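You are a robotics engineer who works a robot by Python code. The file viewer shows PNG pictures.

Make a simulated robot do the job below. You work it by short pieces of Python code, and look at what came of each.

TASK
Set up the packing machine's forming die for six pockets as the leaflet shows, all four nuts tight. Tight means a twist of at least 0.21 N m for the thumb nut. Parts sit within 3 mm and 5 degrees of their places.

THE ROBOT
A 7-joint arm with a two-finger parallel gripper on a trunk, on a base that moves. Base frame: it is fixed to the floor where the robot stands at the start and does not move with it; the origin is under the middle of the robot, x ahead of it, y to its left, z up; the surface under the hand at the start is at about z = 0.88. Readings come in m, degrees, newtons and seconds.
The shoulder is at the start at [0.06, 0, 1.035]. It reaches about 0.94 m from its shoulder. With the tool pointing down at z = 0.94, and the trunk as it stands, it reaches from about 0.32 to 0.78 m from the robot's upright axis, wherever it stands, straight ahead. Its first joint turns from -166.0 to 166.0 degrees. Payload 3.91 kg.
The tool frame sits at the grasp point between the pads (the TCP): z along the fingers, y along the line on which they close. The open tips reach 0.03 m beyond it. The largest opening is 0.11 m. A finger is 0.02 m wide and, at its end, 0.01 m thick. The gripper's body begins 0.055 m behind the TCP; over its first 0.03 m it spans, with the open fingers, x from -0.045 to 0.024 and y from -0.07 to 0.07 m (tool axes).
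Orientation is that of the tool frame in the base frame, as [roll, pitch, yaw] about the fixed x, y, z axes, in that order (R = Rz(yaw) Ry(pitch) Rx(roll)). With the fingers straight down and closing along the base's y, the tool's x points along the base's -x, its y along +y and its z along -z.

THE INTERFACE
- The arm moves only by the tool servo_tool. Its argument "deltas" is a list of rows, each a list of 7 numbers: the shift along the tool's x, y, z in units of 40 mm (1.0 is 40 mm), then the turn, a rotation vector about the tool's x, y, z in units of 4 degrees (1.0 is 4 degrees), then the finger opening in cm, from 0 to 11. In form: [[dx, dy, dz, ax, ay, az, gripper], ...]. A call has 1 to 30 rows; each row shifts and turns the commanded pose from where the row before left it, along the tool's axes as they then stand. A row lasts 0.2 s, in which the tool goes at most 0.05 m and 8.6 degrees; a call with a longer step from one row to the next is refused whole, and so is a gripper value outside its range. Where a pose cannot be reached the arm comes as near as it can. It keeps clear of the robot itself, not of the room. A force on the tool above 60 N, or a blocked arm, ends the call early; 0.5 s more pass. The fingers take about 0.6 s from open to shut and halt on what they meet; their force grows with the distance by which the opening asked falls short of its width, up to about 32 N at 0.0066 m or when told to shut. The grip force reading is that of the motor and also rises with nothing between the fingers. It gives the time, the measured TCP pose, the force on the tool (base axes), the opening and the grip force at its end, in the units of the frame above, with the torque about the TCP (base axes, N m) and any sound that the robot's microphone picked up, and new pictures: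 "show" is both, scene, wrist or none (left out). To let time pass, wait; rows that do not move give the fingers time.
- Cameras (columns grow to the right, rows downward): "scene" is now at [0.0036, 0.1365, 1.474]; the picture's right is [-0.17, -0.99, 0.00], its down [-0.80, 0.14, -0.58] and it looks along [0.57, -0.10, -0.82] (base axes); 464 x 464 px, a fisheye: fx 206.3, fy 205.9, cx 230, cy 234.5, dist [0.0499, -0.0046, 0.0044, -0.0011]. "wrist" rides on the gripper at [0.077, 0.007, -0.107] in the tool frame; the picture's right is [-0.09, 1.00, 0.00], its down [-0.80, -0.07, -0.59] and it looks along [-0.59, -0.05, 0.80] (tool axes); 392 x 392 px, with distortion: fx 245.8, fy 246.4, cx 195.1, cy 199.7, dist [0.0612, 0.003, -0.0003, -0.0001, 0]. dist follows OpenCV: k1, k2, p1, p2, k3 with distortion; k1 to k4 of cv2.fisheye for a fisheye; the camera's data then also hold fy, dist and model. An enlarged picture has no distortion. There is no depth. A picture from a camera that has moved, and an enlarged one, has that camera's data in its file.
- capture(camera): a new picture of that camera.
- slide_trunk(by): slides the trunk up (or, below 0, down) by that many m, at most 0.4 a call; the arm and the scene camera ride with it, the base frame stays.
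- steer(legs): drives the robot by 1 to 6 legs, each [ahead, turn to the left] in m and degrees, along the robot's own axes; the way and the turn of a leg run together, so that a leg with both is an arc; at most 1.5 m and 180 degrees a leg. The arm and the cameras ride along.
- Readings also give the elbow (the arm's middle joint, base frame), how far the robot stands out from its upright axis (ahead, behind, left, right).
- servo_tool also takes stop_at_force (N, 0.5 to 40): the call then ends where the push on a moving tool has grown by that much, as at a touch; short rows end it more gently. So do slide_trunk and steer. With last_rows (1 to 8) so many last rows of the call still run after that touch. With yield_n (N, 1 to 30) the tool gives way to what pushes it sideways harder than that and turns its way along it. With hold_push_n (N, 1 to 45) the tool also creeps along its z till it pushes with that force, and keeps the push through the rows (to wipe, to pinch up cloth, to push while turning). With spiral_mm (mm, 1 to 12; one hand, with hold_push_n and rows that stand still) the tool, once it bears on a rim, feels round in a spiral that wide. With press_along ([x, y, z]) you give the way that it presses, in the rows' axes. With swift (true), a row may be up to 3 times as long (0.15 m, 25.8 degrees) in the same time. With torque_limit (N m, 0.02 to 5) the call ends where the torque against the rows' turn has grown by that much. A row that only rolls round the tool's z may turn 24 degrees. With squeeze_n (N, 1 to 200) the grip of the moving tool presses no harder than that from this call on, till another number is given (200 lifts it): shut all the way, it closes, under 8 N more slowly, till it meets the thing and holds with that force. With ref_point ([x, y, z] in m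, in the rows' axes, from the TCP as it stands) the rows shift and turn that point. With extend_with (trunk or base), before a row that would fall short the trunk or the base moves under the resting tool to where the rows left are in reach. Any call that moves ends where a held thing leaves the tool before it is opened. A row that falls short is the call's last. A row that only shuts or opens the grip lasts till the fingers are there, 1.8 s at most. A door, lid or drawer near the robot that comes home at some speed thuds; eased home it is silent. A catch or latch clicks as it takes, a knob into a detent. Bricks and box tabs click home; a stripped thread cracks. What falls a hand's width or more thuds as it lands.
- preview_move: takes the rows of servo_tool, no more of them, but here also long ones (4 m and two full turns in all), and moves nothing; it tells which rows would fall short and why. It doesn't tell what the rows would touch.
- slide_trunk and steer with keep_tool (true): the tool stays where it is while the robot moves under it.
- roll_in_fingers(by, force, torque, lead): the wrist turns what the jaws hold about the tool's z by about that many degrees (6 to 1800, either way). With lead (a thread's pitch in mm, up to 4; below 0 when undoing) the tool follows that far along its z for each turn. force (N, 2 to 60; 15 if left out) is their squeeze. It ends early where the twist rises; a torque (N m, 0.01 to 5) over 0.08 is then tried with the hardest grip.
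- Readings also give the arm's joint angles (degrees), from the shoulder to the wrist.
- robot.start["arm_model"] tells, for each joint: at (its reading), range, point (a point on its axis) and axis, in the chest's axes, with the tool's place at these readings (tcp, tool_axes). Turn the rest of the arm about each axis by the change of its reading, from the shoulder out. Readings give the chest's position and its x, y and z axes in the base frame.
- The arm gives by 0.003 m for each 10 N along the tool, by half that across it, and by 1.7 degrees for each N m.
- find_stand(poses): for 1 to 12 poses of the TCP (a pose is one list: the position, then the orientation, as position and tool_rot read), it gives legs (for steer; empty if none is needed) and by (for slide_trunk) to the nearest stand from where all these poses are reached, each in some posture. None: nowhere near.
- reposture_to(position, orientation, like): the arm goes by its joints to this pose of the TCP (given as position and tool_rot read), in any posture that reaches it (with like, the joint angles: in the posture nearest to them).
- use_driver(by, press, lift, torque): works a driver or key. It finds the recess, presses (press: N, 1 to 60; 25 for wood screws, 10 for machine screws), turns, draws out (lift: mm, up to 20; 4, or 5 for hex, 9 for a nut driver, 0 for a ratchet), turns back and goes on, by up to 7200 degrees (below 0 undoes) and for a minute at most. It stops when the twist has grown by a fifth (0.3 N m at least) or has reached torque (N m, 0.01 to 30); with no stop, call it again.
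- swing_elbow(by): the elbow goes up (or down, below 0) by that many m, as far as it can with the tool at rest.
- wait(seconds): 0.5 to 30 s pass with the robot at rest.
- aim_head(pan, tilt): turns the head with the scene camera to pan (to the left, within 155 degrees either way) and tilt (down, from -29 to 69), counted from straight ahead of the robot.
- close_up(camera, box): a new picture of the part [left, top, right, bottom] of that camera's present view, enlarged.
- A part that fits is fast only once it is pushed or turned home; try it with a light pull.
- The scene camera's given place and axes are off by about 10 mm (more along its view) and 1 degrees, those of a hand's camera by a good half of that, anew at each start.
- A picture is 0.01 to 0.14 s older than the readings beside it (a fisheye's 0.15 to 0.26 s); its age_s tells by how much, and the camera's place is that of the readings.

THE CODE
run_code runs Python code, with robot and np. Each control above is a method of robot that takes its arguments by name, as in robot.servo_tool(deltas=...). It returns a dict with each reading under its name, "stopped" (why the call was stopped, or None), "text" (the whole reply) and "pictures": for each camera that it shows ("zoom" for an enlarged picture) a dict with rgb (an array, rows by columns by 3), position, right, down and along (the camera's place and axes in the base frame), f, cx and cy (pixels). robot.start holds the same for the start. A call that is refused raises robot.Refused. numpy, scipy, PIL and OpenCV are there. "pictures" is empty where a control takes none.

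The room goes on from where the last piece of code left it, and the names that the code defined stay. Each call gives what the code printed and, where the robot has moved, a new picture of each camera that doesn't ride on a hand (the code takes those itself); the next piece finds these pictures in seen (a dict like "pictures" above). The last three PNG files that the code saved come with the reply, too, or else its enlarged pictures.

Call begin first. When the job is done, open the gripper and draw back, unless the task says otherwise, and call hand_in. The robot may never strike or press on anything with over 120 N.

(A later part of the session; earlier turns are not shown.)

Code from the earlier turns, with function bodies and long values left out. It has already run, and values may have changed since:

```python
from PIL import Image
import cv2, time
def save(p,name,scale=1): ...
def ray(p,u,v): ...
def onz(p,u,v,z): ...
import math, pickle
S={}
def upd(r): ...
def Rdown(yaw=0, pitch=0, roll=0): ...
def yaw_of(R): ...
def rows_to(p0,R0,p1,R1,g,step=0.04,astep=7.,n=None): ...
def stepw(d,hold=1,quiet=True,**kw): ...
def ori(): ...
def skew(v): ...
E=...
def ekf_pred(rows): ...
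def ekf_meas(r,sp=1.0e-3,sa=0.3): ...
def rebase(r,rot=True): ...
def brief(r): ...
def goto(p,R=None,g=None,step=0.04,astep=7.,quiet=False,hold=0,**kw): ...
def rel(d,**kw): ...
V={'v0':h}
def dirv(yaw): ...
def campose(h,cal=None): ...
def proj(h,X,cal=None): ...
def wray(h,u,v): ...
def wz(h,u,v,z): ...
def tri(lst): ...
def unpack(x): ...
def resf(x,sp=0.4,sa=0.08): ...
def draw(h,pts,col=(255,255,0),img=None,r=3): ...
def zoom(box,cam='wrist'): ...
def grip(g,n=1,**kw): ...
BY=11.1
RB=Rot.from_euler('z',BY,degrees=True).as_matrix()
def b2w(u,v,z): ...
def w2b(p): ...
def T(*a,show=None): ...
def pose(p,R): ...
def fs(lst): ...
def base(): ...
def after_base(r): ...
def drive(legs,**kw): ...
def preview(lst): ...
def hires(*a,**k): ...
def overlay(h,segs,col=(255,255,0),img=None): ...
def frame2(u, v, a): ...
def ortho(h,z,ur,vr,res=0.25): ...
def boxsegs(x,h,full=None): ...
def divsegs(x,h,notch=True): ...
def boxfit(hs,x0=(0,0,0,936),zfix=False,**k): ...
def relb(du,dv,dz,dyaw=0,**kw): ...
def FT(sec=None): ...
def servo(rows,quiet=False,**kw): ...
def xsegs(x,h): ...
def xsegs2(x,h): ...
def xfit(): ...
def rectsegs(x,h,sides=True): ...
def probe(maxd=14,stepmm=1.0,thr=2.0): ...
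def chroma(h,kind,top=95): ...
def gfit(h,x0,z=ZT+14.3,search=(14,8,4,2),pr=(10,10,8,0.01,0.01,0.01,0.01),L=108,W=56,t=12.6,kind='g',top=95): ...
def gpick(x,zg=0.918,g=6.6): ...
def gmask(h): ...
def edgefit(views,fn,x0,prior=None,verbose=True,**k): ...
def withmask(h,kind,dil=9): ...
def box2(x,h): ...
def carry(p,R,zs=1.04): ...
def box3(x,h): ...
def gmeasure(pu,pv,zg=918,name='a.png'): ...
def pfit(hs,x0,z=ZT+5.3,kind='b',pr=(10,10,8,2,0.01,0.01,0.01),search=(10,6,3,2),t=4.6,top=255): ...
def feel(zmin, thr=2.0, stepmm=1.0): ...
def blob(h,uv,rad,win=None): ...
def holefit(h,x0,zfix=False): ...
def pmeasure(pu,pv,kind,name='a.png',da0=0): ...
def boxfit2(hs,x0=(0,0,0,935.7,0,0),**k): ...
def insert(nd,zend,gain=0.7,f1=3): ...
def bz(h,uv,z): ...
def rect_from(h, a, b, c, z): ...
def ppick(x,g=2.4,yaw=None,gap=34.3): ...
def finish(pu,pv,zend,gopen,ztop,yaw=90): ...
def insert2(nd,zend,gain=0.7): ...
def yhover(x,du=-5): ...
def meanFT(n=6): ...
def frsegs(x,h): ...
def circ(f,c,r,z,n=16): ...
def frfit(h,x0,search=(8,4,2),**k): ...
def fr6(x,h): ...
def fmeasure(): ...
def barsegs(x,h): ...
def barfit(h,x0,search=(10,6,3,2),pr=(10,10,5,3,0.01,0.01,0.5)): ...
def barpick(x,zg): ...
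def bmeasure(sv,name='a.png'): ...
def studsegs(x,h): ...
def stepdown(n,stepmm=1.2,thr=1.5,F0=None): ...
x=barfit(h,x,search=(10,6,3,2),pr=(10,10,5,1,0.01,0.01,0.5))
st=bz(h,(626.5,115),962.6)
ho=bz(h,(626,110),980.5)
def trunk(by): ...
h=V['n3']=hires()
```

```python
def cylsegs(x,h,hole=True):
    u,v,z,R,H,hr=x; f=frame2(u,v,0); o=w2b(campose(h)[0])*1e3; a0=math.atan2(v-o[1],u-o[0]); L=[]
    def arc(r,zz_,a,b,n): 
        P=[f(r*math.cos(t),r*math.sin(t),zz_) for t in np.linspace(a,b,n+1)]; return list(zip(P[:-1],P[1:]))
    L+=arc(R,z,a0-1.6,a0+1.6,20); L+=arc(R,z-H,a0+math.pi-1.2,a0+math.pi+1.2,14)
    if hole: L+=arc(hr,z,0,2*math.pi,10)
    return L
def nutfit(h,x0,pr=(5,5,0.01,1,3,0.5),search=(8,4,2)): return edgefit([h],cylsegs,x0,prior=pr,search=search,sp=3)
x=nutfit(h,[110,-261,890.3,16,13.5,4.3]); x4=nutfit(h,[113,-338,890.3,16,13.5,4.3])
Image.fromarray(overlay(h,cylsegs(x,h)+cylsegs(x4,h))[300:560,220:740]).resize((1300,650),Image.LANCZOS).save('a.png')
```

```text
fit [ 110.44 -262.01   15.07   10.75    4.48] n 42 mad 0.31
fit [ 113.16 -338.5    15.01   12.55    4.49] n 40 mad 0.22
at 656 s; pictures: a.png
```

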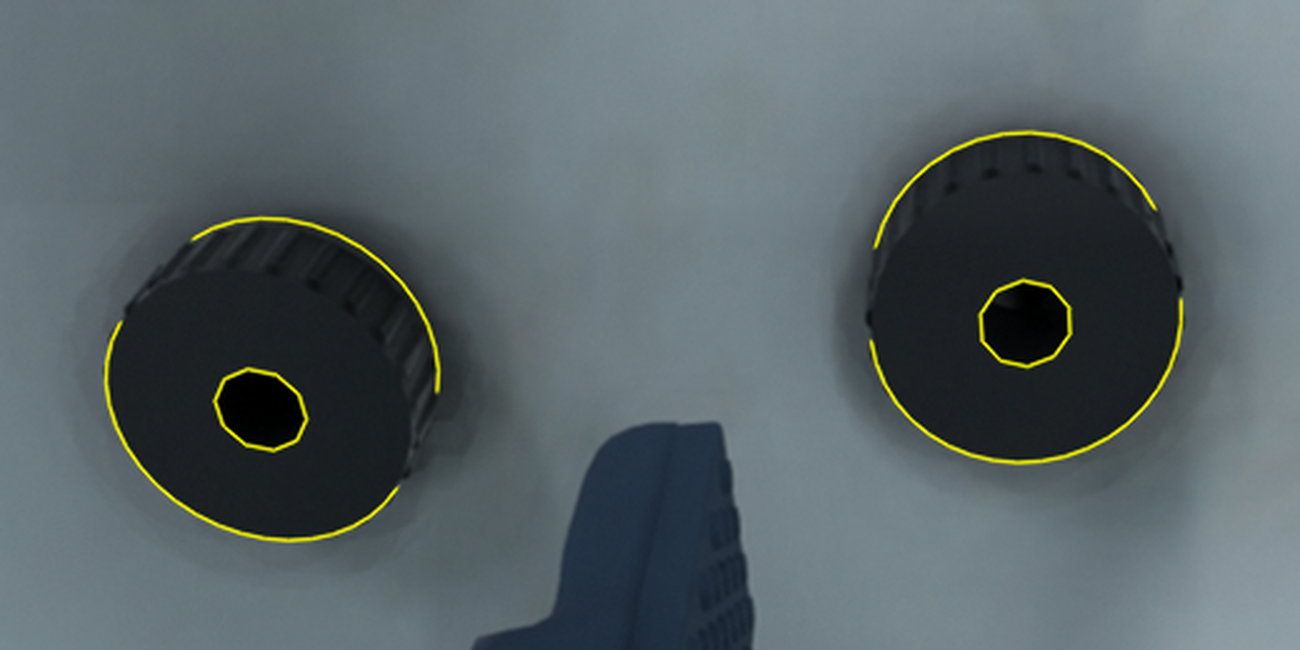

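```python
def nutzoom():
    h=hires(box=(140,100,290,250),nx=1,ny=1); return h
def nutrel(h,ztop,guess=None,zfree=False):
    tb=w2b(h['tp'])*1e3; g=tb[:2] if guess is None else guess
    x=edgefit([h],cylsegs,[g[0],g[1],ztop,15.05,11.5,4.45],prior=(5,5,2 if zfree else 0.01,0.01 if zfree else 0.3,2,0.5),search=(14,8,4,2),sp=3,verbose=False)
    d=h['tR'].T@(b2w(x[0]*1e-3,x[1]*1e-3,x[2]*1e-3)-h['tp'])*1e3
    return x,d
goto(b2w(0.111,-0.262,0.928),Rdown(BY),g=4.4,step=0.01,hold=2,quiet=True)
res=[];ims=[]
for yw in [0,-70,-140,-70,0,70,140,70,0]:
    goto(b2w(0.111,-0.262,0.928),Rdown(BY+yw),astep=8,hold=2,quiet=True)
    h=nutzoom(); x,d=nutrel(h,889.0); print(yw,x.round(2),d.round(2),S['r']['joint angles'][6]); res.append((yw,x[:2],d[:2])); ims.append(overlay(h,cylsegs(x,h)))
A=[];b=[]
for yw,xx,d in res:
    Rt=(RB.T@Rdown(BY+yw))[:2,:2]; A.append(np.c_[np.eye(2),Rt]); b.append(xx)
so=np.linalg.lstsq(np.vstack(A),np.concatenate(b),rcond=None)[0]; print('centre',so[:2],'bias in tool xy',so[2:],(np.vstack(A)@so-np.concatenate(b)).round(2))
Image.fromarray(np.hstack(ims[:3])).save('a.png')
```

```text
0 [ 110.68 -261.26  889.     15.2    10.97    4.53] [ 0.33  0.75 39.33] -20.5
-70 [ 109.82 -261.7   889.     15.19   10.97    4.52] [ 0.69 -0.99 39.  ] 39.1
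-140 [ 109.12 -261.37  889.     15.18   11.38    4.48] [-1.   -1.64 39.26] 97.7
-70 [ 109.97 -261.82  889.     15.2    11.      4.54] [ 0.53 -0.88 39.19] 39.8
0 [ 110.68 -261.05  889.     15.18   10.95    4.52] [ 0.31  0.96 39.2 ] -20.6
70 [ 110.3  -260.4   889.     15.12   10.94    4.52] [-1.3   1.21 39.24] -81.8
140 [ 109.53 -259.79  889.     15.22   11.12    4.44] [-2.55 -0.75 39.15] -143.1
70 [ 110.31 -260.17  889.     15.11   10.94    4.52] [-1.53  1.3  39.19] -81.7
0 [ 111.78 -261.47  889.     15.22   10.99    4.54] [-0.86  0.55 39.03] -21.2
centre [ 109.9548 -260.9072] bias in tool xy [-0.9112 -0.305 ] [ 0.19  0.05  0.16 -0.17 -0.06  0.11  0.01 -0.04  0.19 -0.17  0.25  0.25 -0.08 -0.3   0.25  0.02 -0.91  0.26]
at 677 s; pictures: scene, a.png
```

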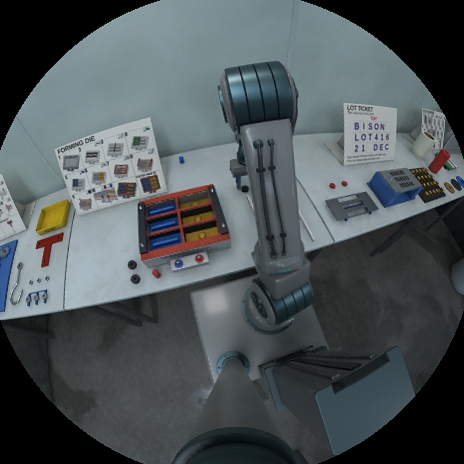

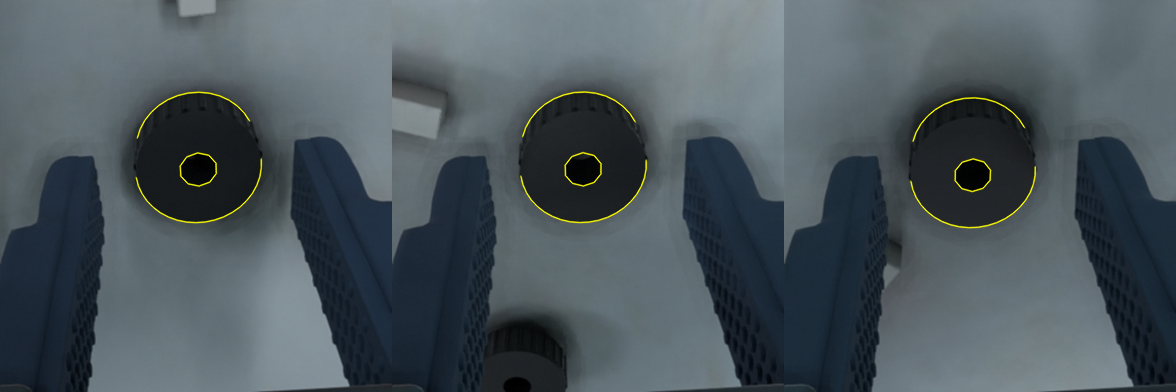

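```python
BIAS=np.array([-0.9,-0.45])
def nutpick(c,zg=912.0,yaw=0):
    goto(b2w(c[0]*1e-3,c[1]*1e-3,0.93),Rdown(BY+yaw),g=4.2,step=0.02,quiet=True)
    r=relb(0,0,zg-E['p'][2]*1e3,step=0.005,stop_at_force=4,hold=2)
    for i in range(3):
        h=nutzoom(); x,d=nutrel(h,889.0); e=d[:2]-BIAS; print('off centre',e.round(2))
        if abs(e[0])<0.35 and abs(e[1])<1.5: break
        goto(E['p']+E['R'][:,:2]@e*0.7e-3,hold=2,quiet=True)
    grip(0,1,quiet=True); grip(0,2); S['zg']=E['p'][2]*1e3
    relb(0,0,15,step=0.005,hold=2)
    h=nutzoom(); x,d=nutrel(h,E['p'][2]*1e3-S['zg']+889.0); print('in hand',(d[:2]-BIAS).round(2),x.round(2)); S['nd']=d[:2]-BIAS
    Image.fromarray(overlay(h,cylsegs(x,h))).resize((784,784),Image.LANCZOS).save('b.png')
nutpick([110,-260.9])
relb(0,0,40,quiet=True,step=0.02)
carry(b2w(0.075,-0.128,1.02),Rdown(BY),zs=1.04)
h=hires(); save(h,'a.png')
```

```text
t 679.4 E [ 0.5815 -0.1486  0.9121] yaw 11.1 tilt [0. 0.] res [-0.9 -1.   1.   0.1  0.  -0.1] F [0.8, -0.4, 0.4] T [0.01, 0.02, 0.02] open 0.042 ff 0.1  
   >> mean force: [-0.3, 0.33, 0.16]
off centre [-0.41  0.26]
off centre [-0.3   0.27]
t 681.2 E [ 0.5817 -0.1484  0.9121] yaw 11.1 tilt [0. 0.] res [-1.1 -1.   1.   0.1  0.  -0.1] F [-0.1, 0.5, -0.7] T [0.01, -0.03, 0.0] open 0.0269 ff 32.3  
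   >> mean force: [-0.23, -0.05, 0.22]
t 682.5 E [ 0.5817 -0.1484  0.9271] yaw 11.1 tilt [0. 0.] res [-1.  -1.   0.2  0.1  0.  -0.1] F [0.5, -0.3, -0.5] T [0.0, 0.01, -0.04] open 0.0269 ff 31.7  
   >> mean force: [-0.19, -0.34, -0.2]
in hand [-0.35  0.07] [ 111.35 -261.26  904.02   15.02   11.69    4.52]
t 687.2 E [ 0.5216 -0.0248  1.0201] yaw 11.1 tilt [-0. -0.] res [-0.3 -0.2  0.4  0.1  0.  -0.1] F [0.2, -0.3, -0.4] T [0.04, 0.0, 0.04] open 0.0269 ff 32.2  
   >> mean force: [0.12, 0.42, -0.25]
at 687 s; pictures: scene, b.png, a.png
```

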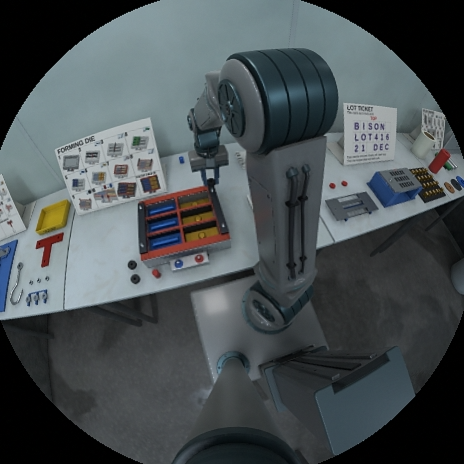

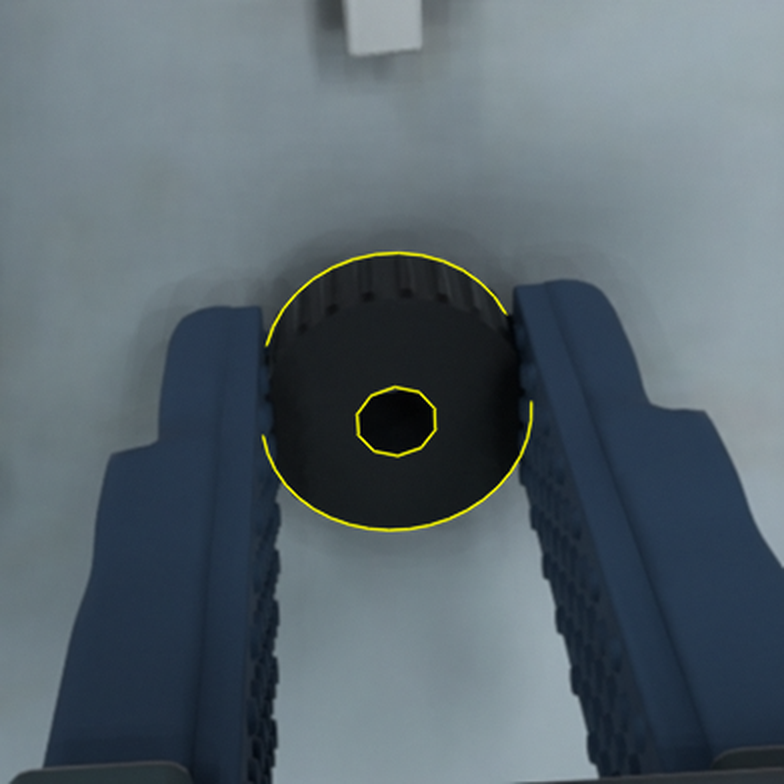

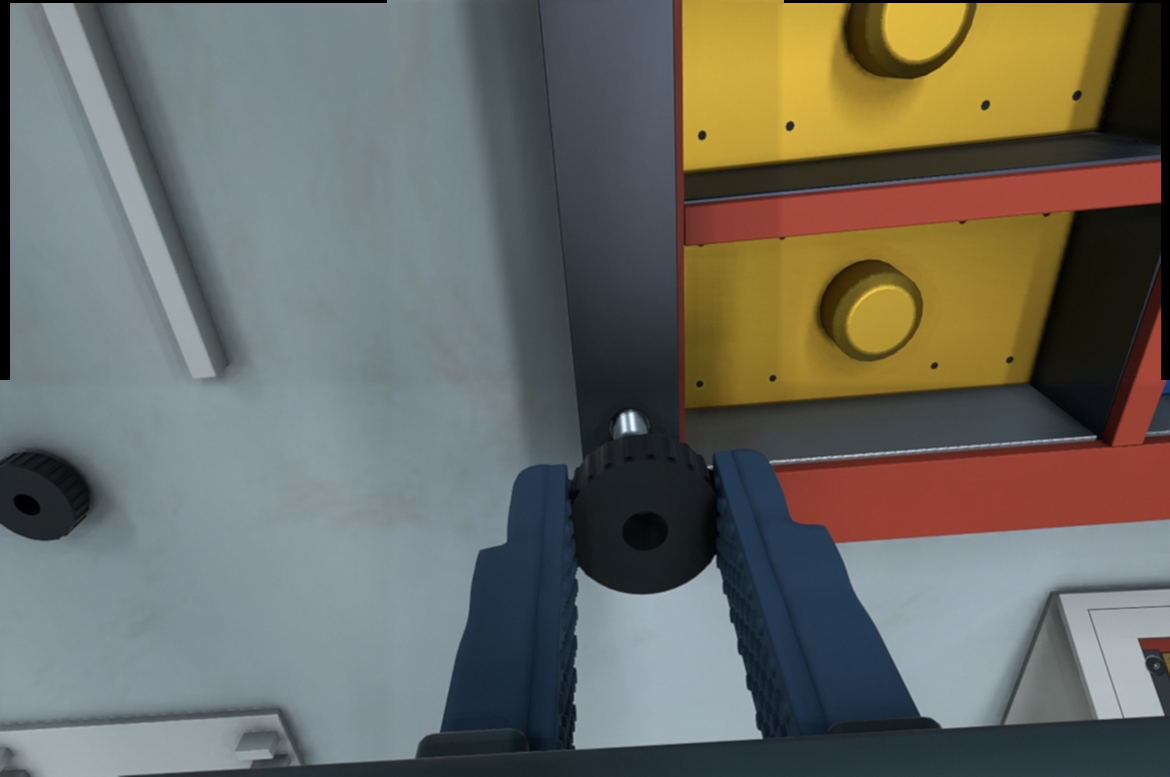

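```python
def framefit(h,x0=(0.8,-0.3,0.1,939.8),verbose=True):
    hm=chroma(h,'r',255); mk=np.zeros(h['rgb'].shape[:2],np.uint8); f=frame2(0,0,0)
    for sv in(-1,1):
        P=proj(h,[f(a,sv*128+b,c) for a in(-100,100) for b in(-13.5,13.5) for c in(940,952)])
        o,Rc=campose(h); ok=((np.array([f(a,sv*128+b,c) for a in(-100,100) for b in(-13.5,13.5) for c in(940,952)])-o)@Rc[:,2]).min()>0.01
        if ok: cv2.fillConvexPoly(mk,cv2.convexHull(np.clip(P,-5000,5000).astype(np.int32)),1)
        for su in(-1,1):
            X=np.array([p[0] for z in(952,975) for p in circ(f,(su*75,sv*128),17,z)])
            if ((X-o)@Rc[:,2]).min()>0.01: cv2.fillConvexPoly(mk,cv2.convexHull(np.clip(proj(h,X),-5000,5000).astype(np.int32)),1)
    X=np.array([h['tp']+h['tR']@np.array([17*math.cos(t),17*math.sin(t),z])*1e-3 for z in(22,37) for t in np.linspace(0,6.28,16)]); cv2.fillConvexPoly(mk,cv2.convexHull(proj(h,X).astype(np.int32)),1)
    hm['mask']=cv2.dilate(mk,np.ones((5,5),np.uint8))
    return edgefit([hm],fr6,[*x0,0,0],prior=[10,10,3,3,0.01,0.01],search=(8,4,2),verbose=verbose)
def pix0(P):  # pixel in the plain wrist picture
    o,Rc=campose(dict(tp=E['p'],tR=E['R'])); x=(P-o)@Rc; r2=(x[0]**2+x[1]**2)/x[2]**2
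    return np.array([195.1+245.8*x[0]/x[2]*(1+0.0612*r2),199.7+246.4*x[1]/x[2]*(1+0.0612*r2)])
def zoomat(P,half=33):
    c=np.clip(pix0(P),half,392-half); return hires(box=(c[0]-half,c[1]-half,c[0]+half,c[1]+half),nx=1,ny=1)
def stsegs(x,h):
    u,v,z,r1,r2=x; f=frame2(u,v,0); o=w2b(campose(h)[0])*1e3; a0=math.atan2(v-o[1],u-o[0])
    def arc(r,zz_,a,b,n): 
        P=[f(r*math.cos(t),r*math.sin(t),zz_) for t in np.linspace(a,b,n+1)]; return list(zip(P[:-1],P[1:]))
    return arc(r1,z,0,2*math.pi,12)+arc(r2,z-1,a0-1.6,a0+1.6,8)
def studlook(su,sv,yaw=0):
    goto(b2w(su*0.075,sv*0.128,1.004)+dirv(BY+yaw)*0.022,Rdown(BY+yaw),step=0.01,hold=2,quiet=True)
    h=hires(); xf_=framefit(h); hz=zoomat(b2w(su*0.075,sv*0.128,0.96)); hz['open']=0.2
    g=w2b(frame2(*xf_[:3])(su*75-1.1,sv*128-0.3,0))*1e3
    xs=edgefit([hz],stsegs,[g[0],g[1],xf_[3]+22.7,3,4],prior=[3,3,0.01,0.01,0.01],search=(12,6,3),sp=2)
    Image.fromarray(overlay(hz,stsegs(xs,hz))).resize((784,784),Image.LANCZOS).save('b.png')
    S['stud']=xs[:3].copy(); S['fr_at_stud']=np.r_[w2b(frame2(*xf_[:3])(su*75,sv*128,0))[:2]*1e3,xf_[3]]; S['sid']=(su,sv)
    print('stud',xs[:3].round(2),'frame at stud',S['fr_at_stud'].round(2)); V['hz']=hz
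studlook(1,-1)
```

```text
fit [  1.22  -0.25   0.09 940.39] n 329 mad 0.45
fit [  75.42 -127.44] n 85 mad 1.10
stud [  75.42 -127.44  963.09] frame at stud [  76.42 -128.14  940.39]
at 689 s; pictures: scene, b.png
```

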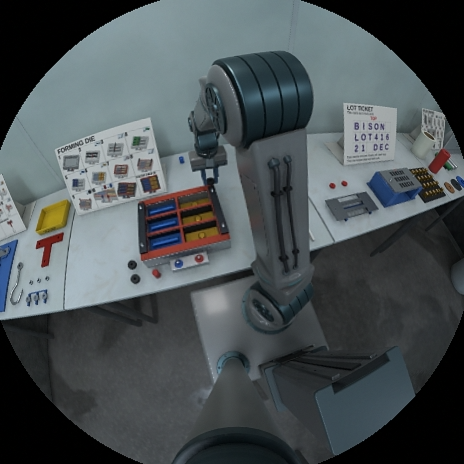

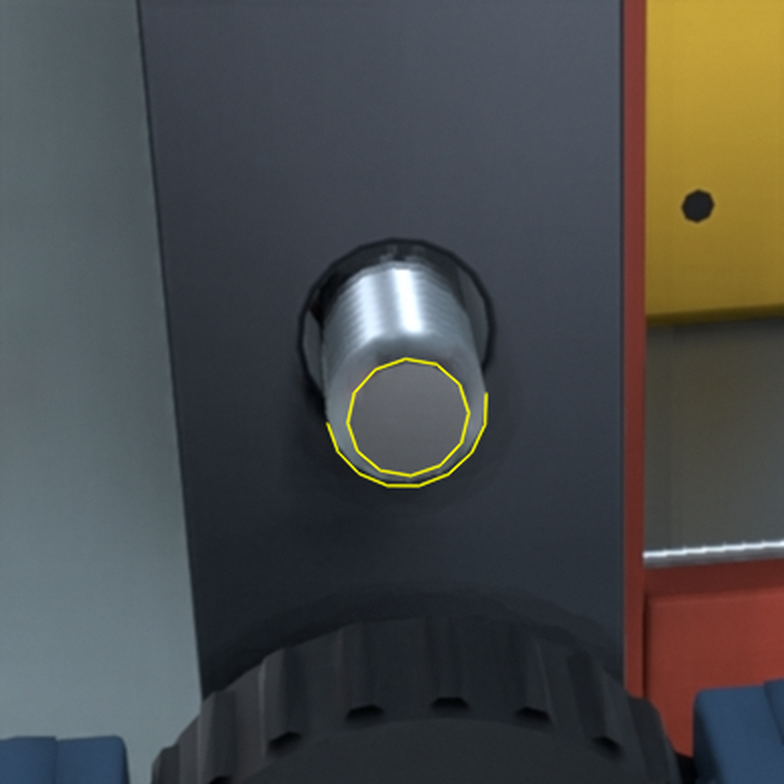

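```python
def nutalign(zt=1.001,n=3,off=None,bias=(-0.45,-0.45)):
    su,sv=S['sid']; off=S['nd'] if off is None else off
    def target(st): return b2w(st[0]*1e-3,st[1]*1e-3,zt)-E['R'][:,:2]@(np.array(bias)+off)*1e-3
    goto(target(S['stud']),step=0.006,hold=2,quiet=True)
    for i in range(n):
        h=hires(); xf_=framefit(h,verbose=False); fa=np.r_[w2b(frame2(*xf_[:3])(su*75,sv*128,0))[:2]*1e3,xf_[3]]
        st=S['stud']+fa-S['fr_at_stud']; e=target(st)-E['p']; e[2]=0; print('err',(e@RB*1e3).round(2)[:2],'stud z %.1f'%st[2]); S['stud_now']=st
        if np.linalg.norm(e)<0.0004 or i==n-1: break
        goto(E['p']+e*0.6,hold=2,quiet=True)
    save(h,'a.png')
nutalign()
def feel2(n=8,stepmm=0.8,thr=2.5):
    F0=np.array(upd(robot.wait(seconds=0.6))['mean force'])
    for i in range(n):
        r=relb(0,0,-stepmm,hold=3,quiet=True); F=(np.array(r['mean force'])-F0)@RB
        print('%.1f'%(E['p'][2]*1e3),F.round(1),end=' | ')
        if F[2]>thr: print(); return E['p'][2]*1e3+F[2]*0.3
    print(); return None
zc=feel2(); print(zc)
r2=robot.close_up(camera='scene',box=[190,165,240,215]); save(r2['pictures']['zoom'],'b.png',2)
```

```text
err [0.18 0.48] stud z 962.8
err [0.44 0.48] stud z 962.7
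err [ 0.12 -0.78] stud z 962.8
1000.2 [-0.1  0.1  0.5] | 999.4 [-0.3  0.4  0.6] | 998.6 [-0.1 -0.1  2.8] | 
999.471619255207
at 695 s; pictures: scene, a.png, b.png
```

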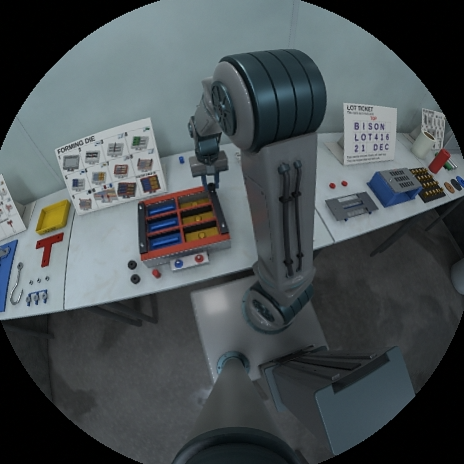

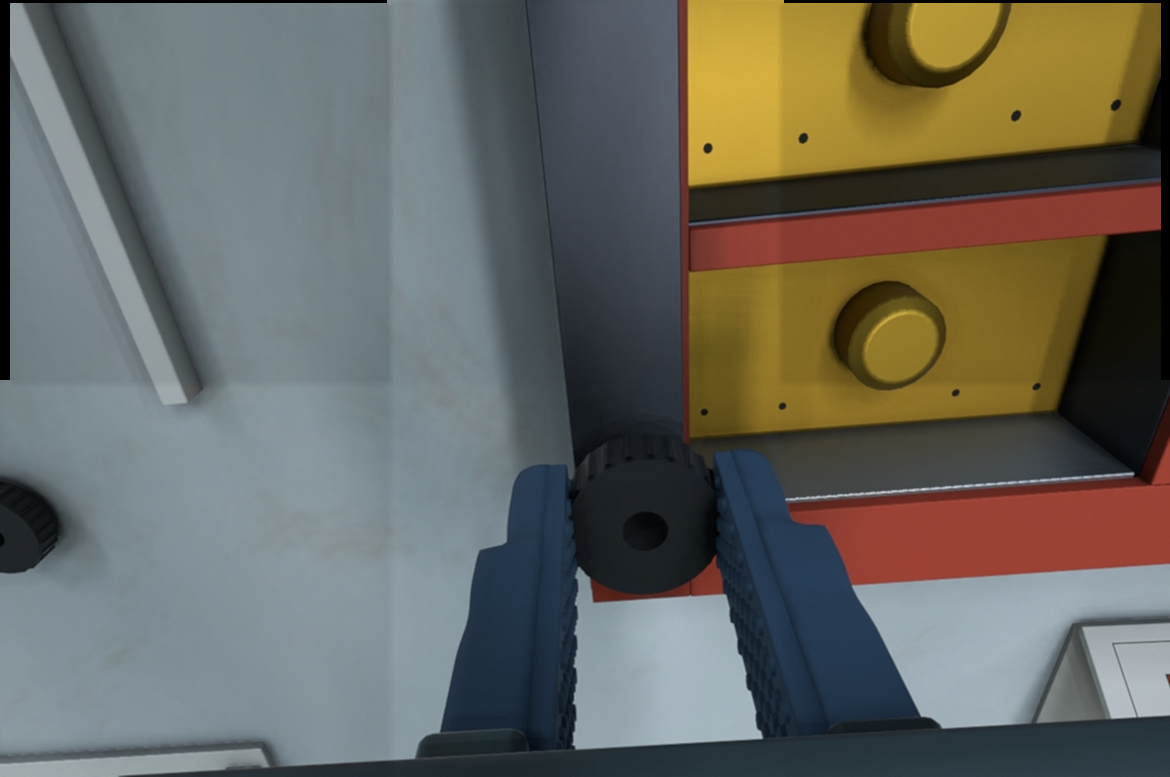

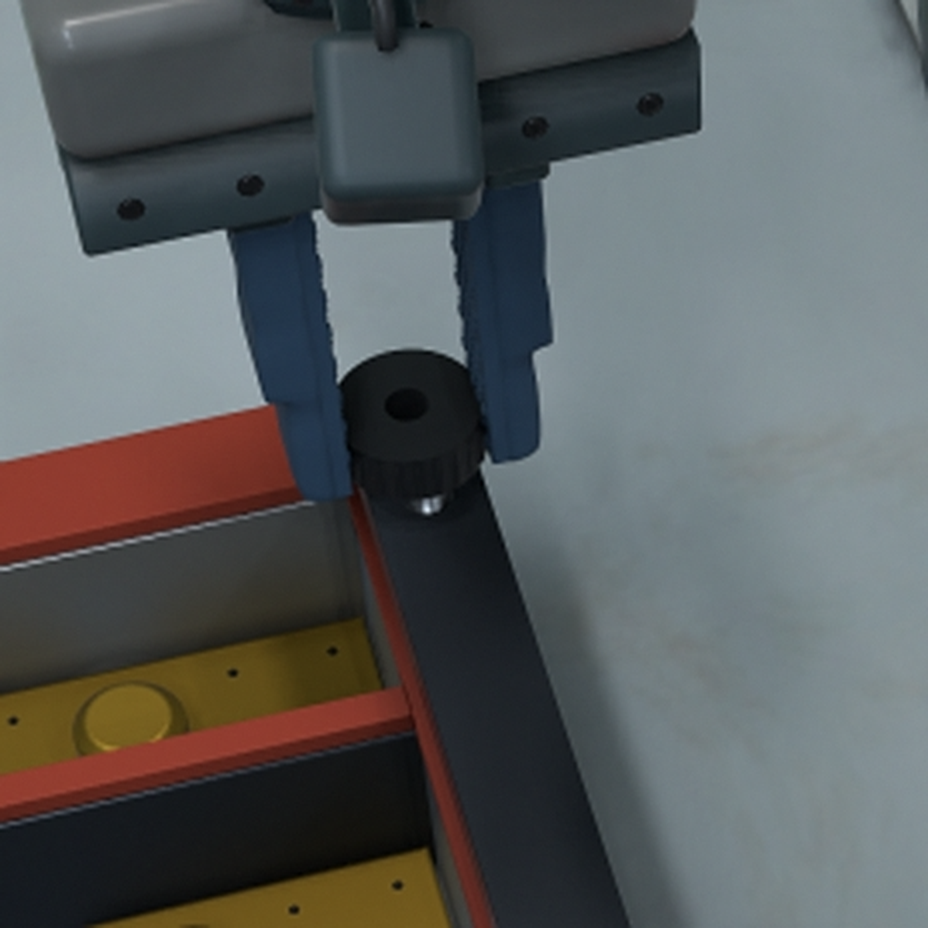

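```python
def roll(deg,dz=0.0,step=10,hold=2,**kw):
    n=int(math.ceil(abs(deg)/step)); rows=[[0,0,dz/n/40,0,0,deg/n/4,S['g']]]*n+[[0,0,0,0,0,0,S['g']]]*hold
    r=servo(rows,quiet=True,**kw); F=np.array(r.get('mean force',r['contact_force']))@RB
    print('yaw %.0f z %.1f/%.1f F'%(yaw_of(E['R'])-BY,E['p'][2]*1e3,r['position'][2]*1e3),F.round(1),'T',(np.array(r['torque'])@RB).round(2),'j7',r['joint angles'][6],'open',r['opening'])
    for l in r['text'].split('\n'):
        if 'sound' in l or 'heard' in l: print('  >>',l)
    return r
relb(0,0,-0.5,hold=3,quiet=True); FT()
for i in range(3): roll(50,dz=0.17,torque_limit=0.15)
```

```text
box-frame F [-0.1 -0.   2.8] T [-0.03  0.03  0.02] p [  75.  -125.7  999.3]
yaw -50 z 997.9/997.5 F [ 0.  -1.2  0. ] T [-0.04  0.03 -0.04] j7 51.4 open 0.0269
yaw -100 z 997.7/997.2 F [ 0.  -0.5 -0.3] T [-0.04  0.02  0.01] j7 98.2 open 0.0269
yaw -150 z 997.6/997.9 F [-0.  -0.5  0.3] T [-0.01  0.01 -0.02] j7 144.7 open 0.0269
at 700 s; pictures: scene
```

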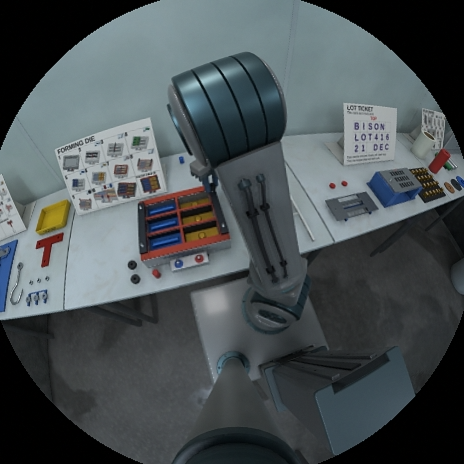

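```python
zc=feel2(n=10,stepmm=0.7); print(zc)
```

```text
996.9 [-0.2 -0.9  0. ] | 996.2 [-0.7 -1.9  0.6] | 995.6 [-0.1 -1.   0.4] | 994.9 [ 0.3 -0.9  0.1] | 994.2 [-0.2 -1.4  0.1] | 993.5 [-1.2 -2.6 -0.5] | 992.8 [-1.2 -3.5 -0.2] | 992.1 [-0.9 -2.9  2.8] | 
992.9302305301928
at 708 s; pictures: scene
```

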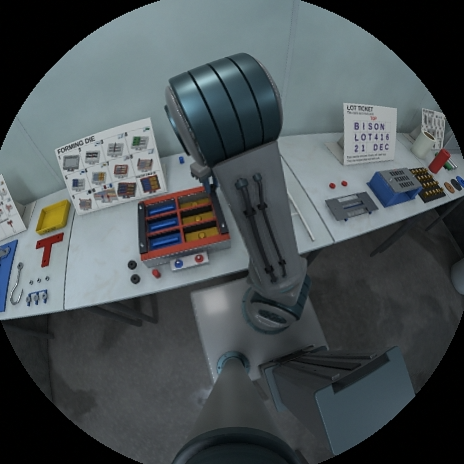

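```python
relb(-0.2,-0.5,0,hold=3,quiet=True); FT()
grip(3.8,2,quiet=True)
r=roll(-150,step=20)
h=nutzoom(); x,d=nutrel(h,969.5,zfree=True); print(x.round(2),d.round(2)); Image.fromarray(overlay(h,cylsegs(x,h))).resize((784,784),Image.LANCZOS).save('a.png')
def rif(**kw):
    r=upd(robot.roll_in_fingers(**kw)); 
    rebase(r); S['g']=r['opening']*100; brief(r); return r
r=rif(by=360,force=15,lead=1.25,torque=0.3); print(r['text'])
h=nutzoom(); x,d=nutrel(h,968.2,zfree=True); print(x.round(2),d.round(2)); Image.fromarray(overlay(h,cylsegs(x,h))).resize((784,784),Image.LANCZOS).save('b.png')
```

```text
box-frame F [-1.5 -2.9  2.8] T [-0.05  0.01  0.01] p [  75.3 -127.3  993.3]
yaw 0 z 992.1/991.2 F [-0.4  0.2 -0.4] T [-0.02 -0.04 -0.04] j7 4.7 open 0.0379
[  75.53 -128.73  970.44   15.05   11.63    4.53] [-0.78 -1.44 21.66]
t 730.9 E [ 0.5212 -0.0245  0.9908] yaw -169.0 tilt [ 0.1 -0.2] res [0. 0. 0. 0. 0. 0.] F [-0.6, -0.3, -0.3] T [0.0, 0.01, 0.0] open 0.0447 ff 0.0  
   >> mean force: [-0.14, -0.15, 0.2]
   >> fingers rolled: 360.0
   >> strokes: 3
t: 730.9
position: [0.5212, -0.0245, 0.9908]
tool_rot: [-179.9, 0.2, 11.0]
contact_force: [-0.6, -0.3, -0.3]
mean force: [-0.14, -0.15, 0.2]
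torque: [0.0, 0.01, 0.0]
opening: 0.0447
finger_force: 0.0
joint angles: [-58.6, 22.9, -59.1, 117.1, 24.8, 53.7, 166.2]
elbow: [0.2199, -0.0294, 1.3774]
trunk travel left (down, up): [-0.48, 0.13]
robot x, y, heading: [0.075, -0.1836, 11.2]
stands out: [0.573, 0.25, 0.258, 0.258]
chest position: [0.0754, -0.1828, 1.0356]
chest axes: [[0.9815, 0.1913, 0.0], [-0.1913, 0.9815, 0.0], [0.0, 0.0, 1.0]]
head pan, tilt: [-15.1, 60.1]
fingers rolled: 360.0
strokes: 3
[  74.43 -127.34  970.92   15.05   10.72    4.48] [-0.15 -0.24 19.88]
at 731 s; pictures: scene, a.png, b.png
```

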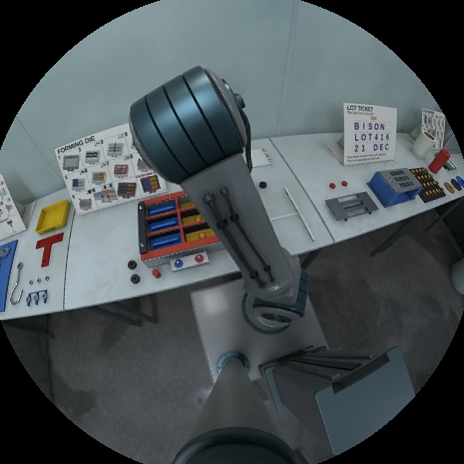

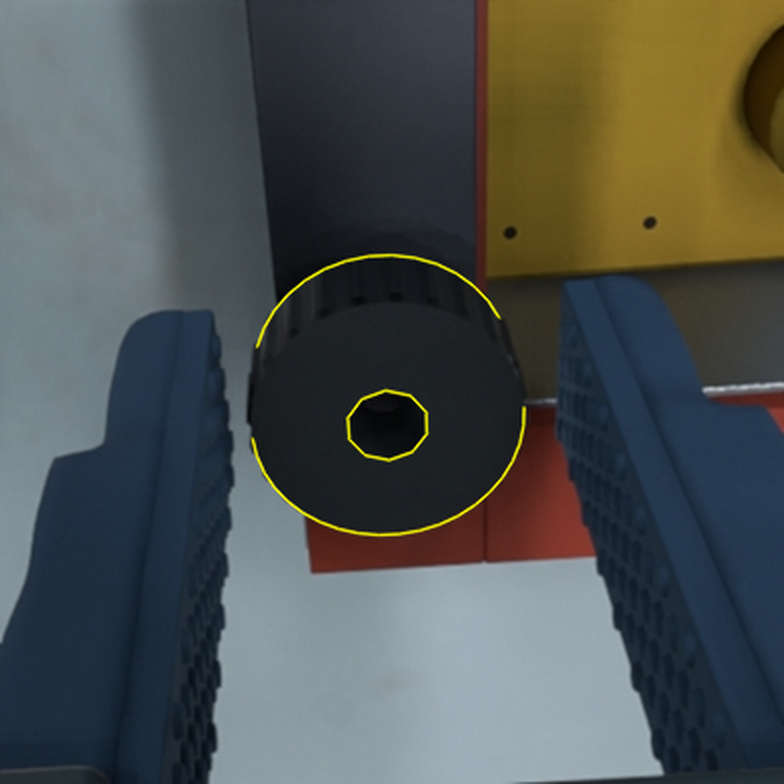

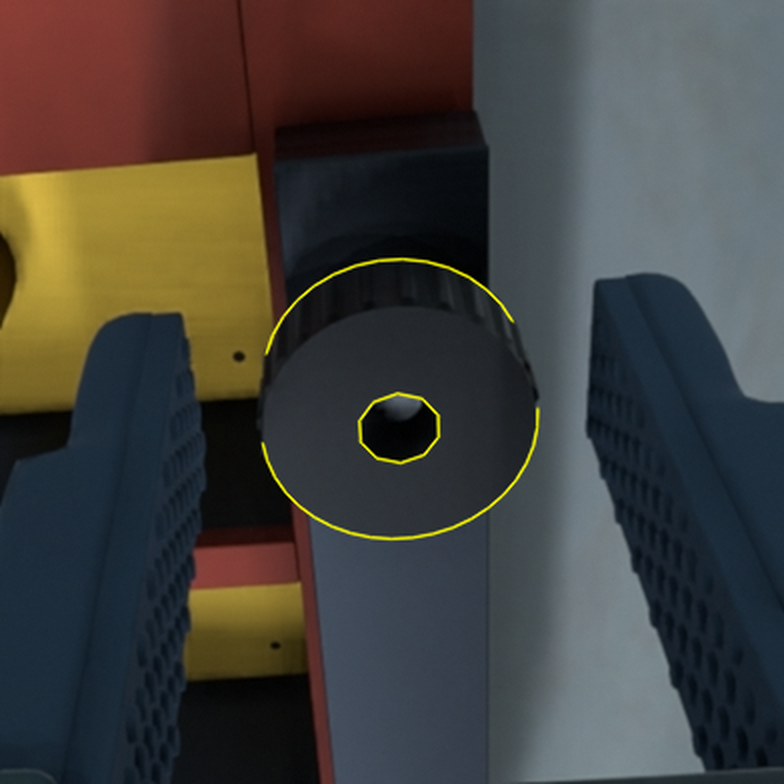

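```python
r=roll(-220,step=20)
r=rif(by=1800,force=15,lead=1.25,torque=0.32); print(r['text'].split('head pan')[1]); print(r['joint angles'])
h=nutzoom(); x,d=nutrel(h,964.5,zfree=True); print(x.round(2),d.round(2)); Image.fromarray(overlay(h,cylsegs(x,h))).resize((784,784),Image.LANCZOS).save('a.png')
r2=robot.close_up(camera='scene',box=[190,165,240,215]); save(r2['pictures']['zoom'],'b.png',2)
```

```text
yaw 40 z 990.8/990.8 F [ 0.1 -0.3 -0.1] T [-0.03  0.01  0.01] j7 -34.2 open 0.0447
t 802.9 E [ 0.5206 -0.0249  0.9863] yaw -144.1 tilt [ 0.6 -0.2] res [0. 0. 0. 0. 0. 0.] F [0.2, 0.2, -0.6] T [-0.02, -0.03, -0.03] open 0.0443 ff 0.1 STOP: the twist at the wrist rose to the torque asked for
   >> mean force: [-0.37, -0.42, 0.12]
   >> fingers rolled: 1109.0
   >> strokes: 8
   >> stopped: the twist at the wrist rose to the torque asked for
, tilt: [-15.1, 60.1]
fingers rolled: 1109.0
strokes: 8
stopped: the twist at the wrist rose to the torque asked for
[-58.7, 23.7, -59.5, 117.4, 26.0, 53.6, 140.2]
[  78.32 -125.26  971.71   15.05   11.78    2.93] [ 5.1  -0.42 14.57]
at 803 s; pictures: scene, a.png, b.png
```

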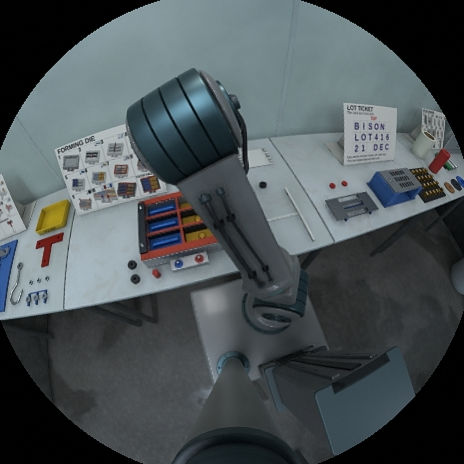

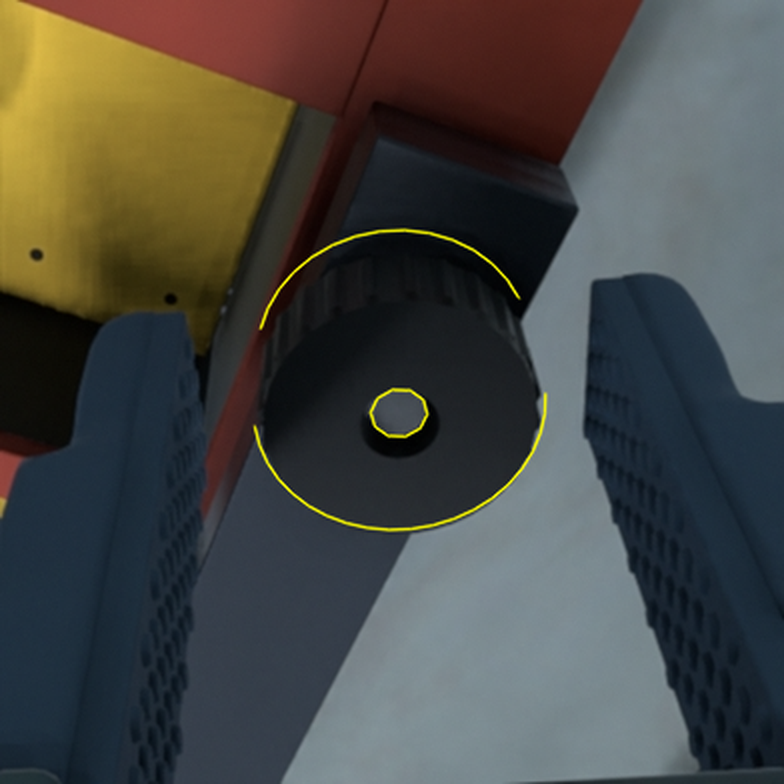

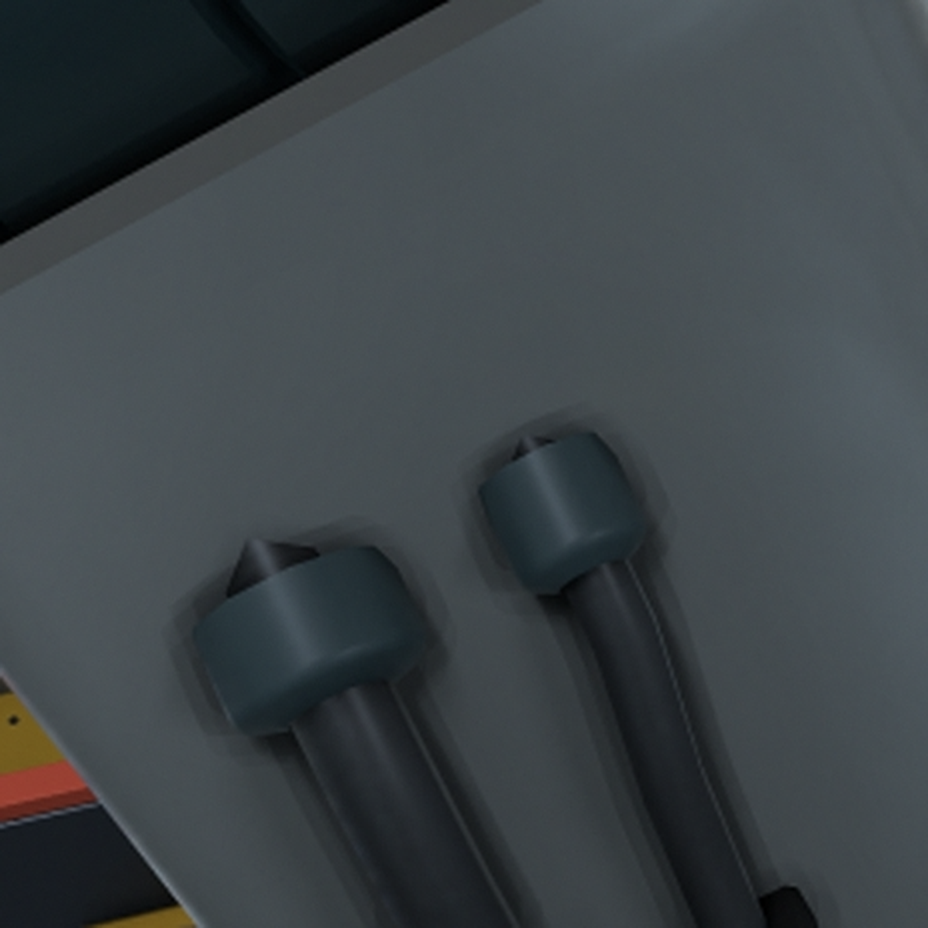

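```python
def tz(n=3):
    return np.mean([upd(robot.wait(seconds=0.5))['torque'][2] for i in range(n)])
def verify(target=0.29,maxn=14,stepd=0.8):
    grip(0,1,quiet=True,squeeze_n=200); grip(0,2,quiet=True); T0=tz(2); out=[]
    for i in range(maxn):
        r=servo([[0,0,0,0,0,stepd/4,0]]+[[0,0,0,0,0,0,0]]*2,quiet=True); t=tz(2); out.append(round(t,2))
        if 'sound' in r['text']: print(r['text'])
        if t>target: break
    print('twist',round(T0,2),out,'F',S['r']['mean force'],'open',S['r']['opening'])
    grip(4.0,2,quiet=True)
r=roll(-155,step=20)
verify()
relb(0,0,45,step=0.015,hold=1)
h=hires(); save(h,'a.png')
r2=robot.close_up(camera='scene',box=[190,165,240,215]); save(r2['pictures']['zoom'],'b.png',2)
```

```text
yaw 0 z 986.8/987.2 F [ 0.   0.2 -0.1] T [-0.01  0.    0.03] j7 -0.2 open 0.0443
twist 0.04 [np.float64(0.12), np.float64(0.12), np.float64(0.12), np.float64(0.11), np.float64(0.12), np.float64(0.12), np.float64(0.15), np.float64(0.12), np.float64(0.14), np.float64(0.12), np.float64(0.14), np.float64(0.12), np.float64(0.12), np.float64(0.12)] F [2.85, -0.62, 0.0] open 0.0291
t 833.5 E [ 0.5207 -0.0251  1.0313] yaw 0.2 tilt [-0.6  0.7] res [ 1.5 -0.7 -1.6 -0.1 -0.2 -0.5] F [-0.1, 0.6, 0.3] T [-0.01, 0.0, 0.02] open 0.0399 ff 0.0
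at 834 s; pictures: scene, a.png, b.png
```

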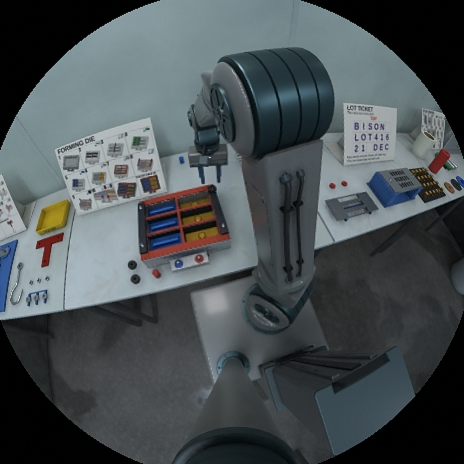

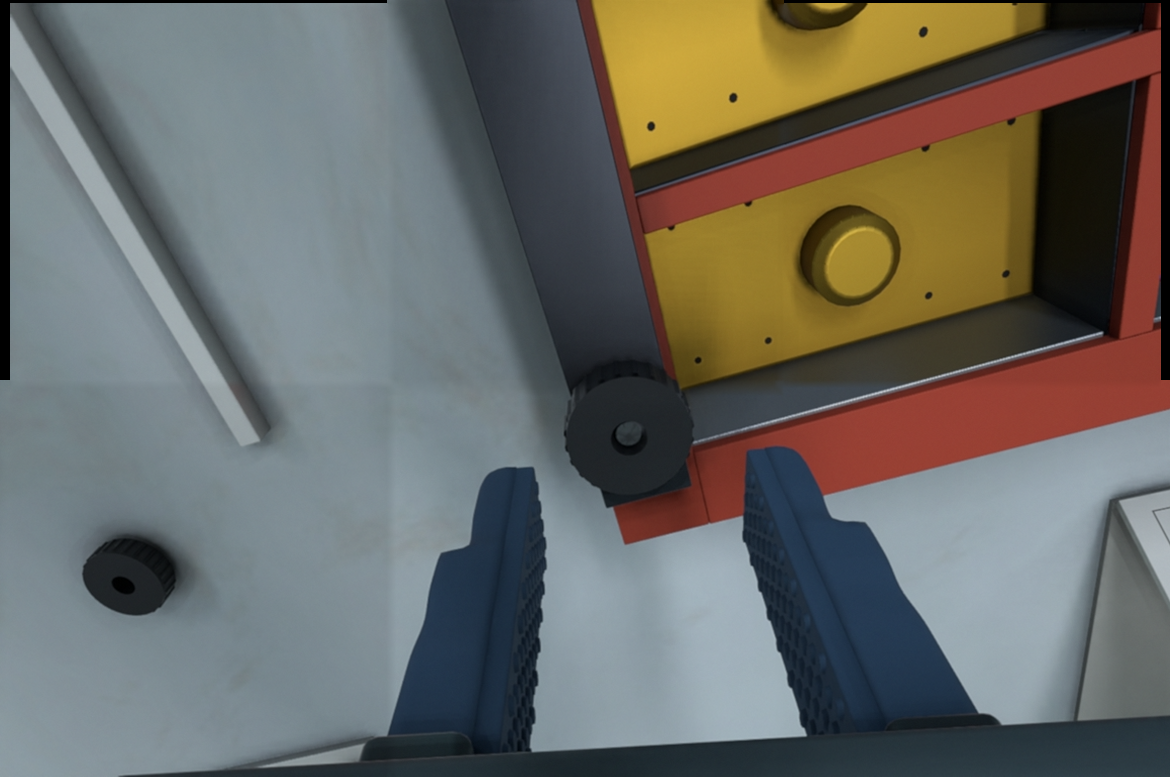

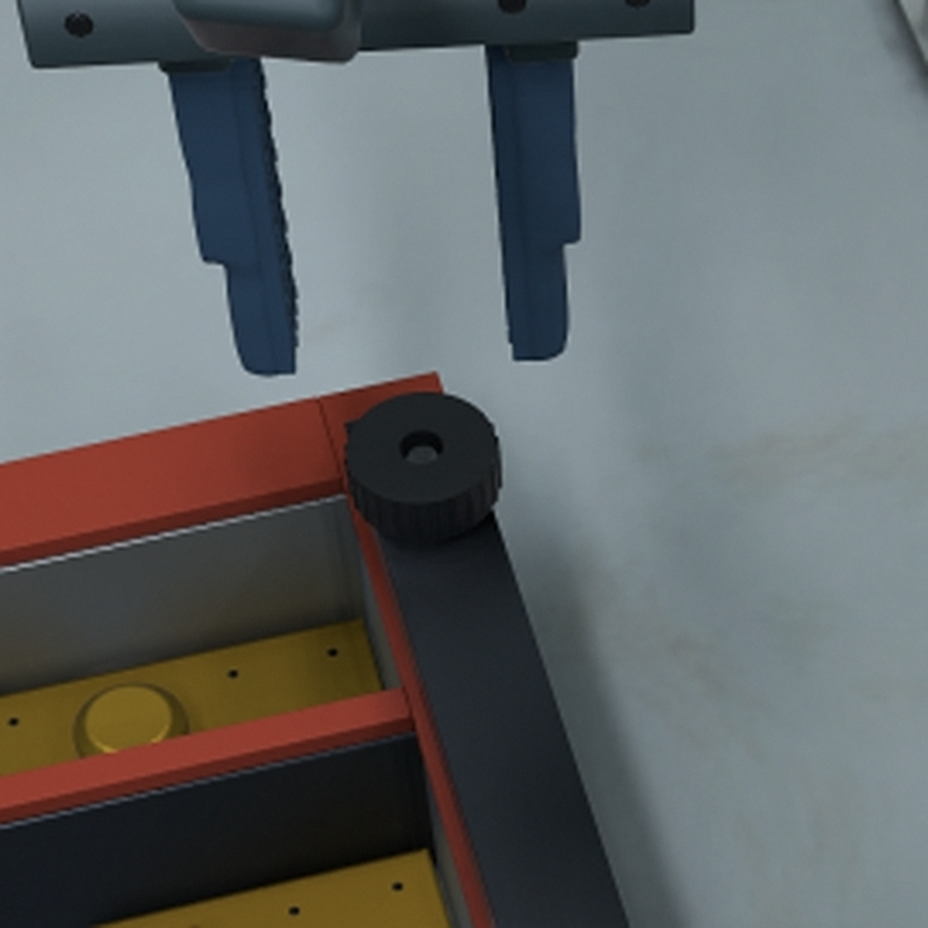

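```python
goto(b2w(0.075,-0.128,1.01),Rdown(BY),g=4.0,step=0.01,hold=2)
goto(b2w(0.075,-0.128,0.987),Rdown(BY),step=0.005,hold=2,stop_at_force=4)
h=hires(); xf_=framefit(h)
def ncheck(ztop):
    h=nutzoom(); tb=w2b(h['tp'])*1e3
    def sg(x,h): return cylsegs([x[0],x[1],ztop,15.05,12,4.45],h)[:20]
    x=edgefit([h],sg,tb[:2],prior=(5,5),search=(14,8,4,2),sp=3,verbose=False)
    d=h['tR'].T@(b2w(x[0]*1e-3,x[1]*1e-3,ztop*1e-3)-h['tp'])*1e3
    Image.fromarray(overlay(h,cylsegs([x[0],x[1],ztop,15.05,12,4.45],h))).resize((784,784),Image.LANCZOS).save('c.png')
    return d[:2]-BIAS
e=ncheck(xf_[3]+24.3); print('off',e)
goto(E['p']+E['R'][:,:2]@e*0.7e-3,hold=2,quiet=True)
grip(0,1); grip(0,3)
def kn(): return hires(box=(180,135,246,201),nx=1,ny=1)['rgb']
ims=[kn()]
for a in [2,2,4]:
    r=servo([[0,0,0,0,0,a/4,0]],quiet=True); out=[r['torque'][2]]
    for i in range(4): r=upd(robot.wait(seconds=0.5)); out.append(r['torque'][2])
    print(a,out,r['opening'],r['finger_force'],r['mean force']); ims.append(kn())
    if np.mean(out[1:])>0.3: break
Image.fromarray(np.hstack(ims)).save('a.png')
```

```text
t 834.6 E [ 0.5216 -0.025   1.01  ] yaw 11.1 tilt [ 0. -0.] res [ 0.1 -1.   0.  -0.2 -0.1 -0.7] F [0.1, -0.2, 0.5] T [0.01, 0.03, 0.02] open 0.0399 ff 0.0  
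   >> mean force: [-0.07, 0.54, 0.15]
t 836.2 E [ 0.5217 -0.025   0.9871] yaw 11.1 tilt [ 0. -0.] res [ 0.7 -1.2  0.6 -0.1 -0.  -0.2] F [0.0, 0.1, -0.6] T [0.01, -0.03, 0.02] open 0.0399 ff 0.1  
   >> mean force: [-0.16, 0.05, -0.16]
fit [ -0.32   1.38   0.03 940.73] n 282 mad 0.51
off [0.7589 1.3581]
t 837.6 E [ 0.5212 -0.0242  0.9873] yaw 11.1 tilt [ 0. -0.] res [ 0.7 -0.2  0.8 -0.1 -0.  -0.2] F [0.3, -1.6, 0.3] T [-0.04, 0.0, -0.01] open 0.0286 ff 31.7  
   >> mean force: [0.22, -0.41, 0.14]
t 838.3 E [ 0.5212 -0.0242  0.9873] yaw 11.1 tilt [ 0. -0.] res [ 0.6 -0.1  0.7 -0.1 -0.  -0.2] F [0.2, -2.0, 0.6] T [0.01, -0.02, 0.01] open 0.0286 ff 32.5  
   >> mean force: [0.3, -1.5, 0.29]
2 [0.33, 0.19, 0.15, 0.1, 0.11] 0.0286 32.0 [2.94, -1.25, -0.38]
2 [0.35, 0.17, 0.1, 0.13, 0.09] 0.0286 32.0 [2.96, -1.19, 0.15]
4 [0.35, 0.19, 0.14, 0.13, 0.1] 0.0286 32.6 [-0.08, -2.48, 0.21]
at 846 s; pictures: scene, c.png, a.png
```

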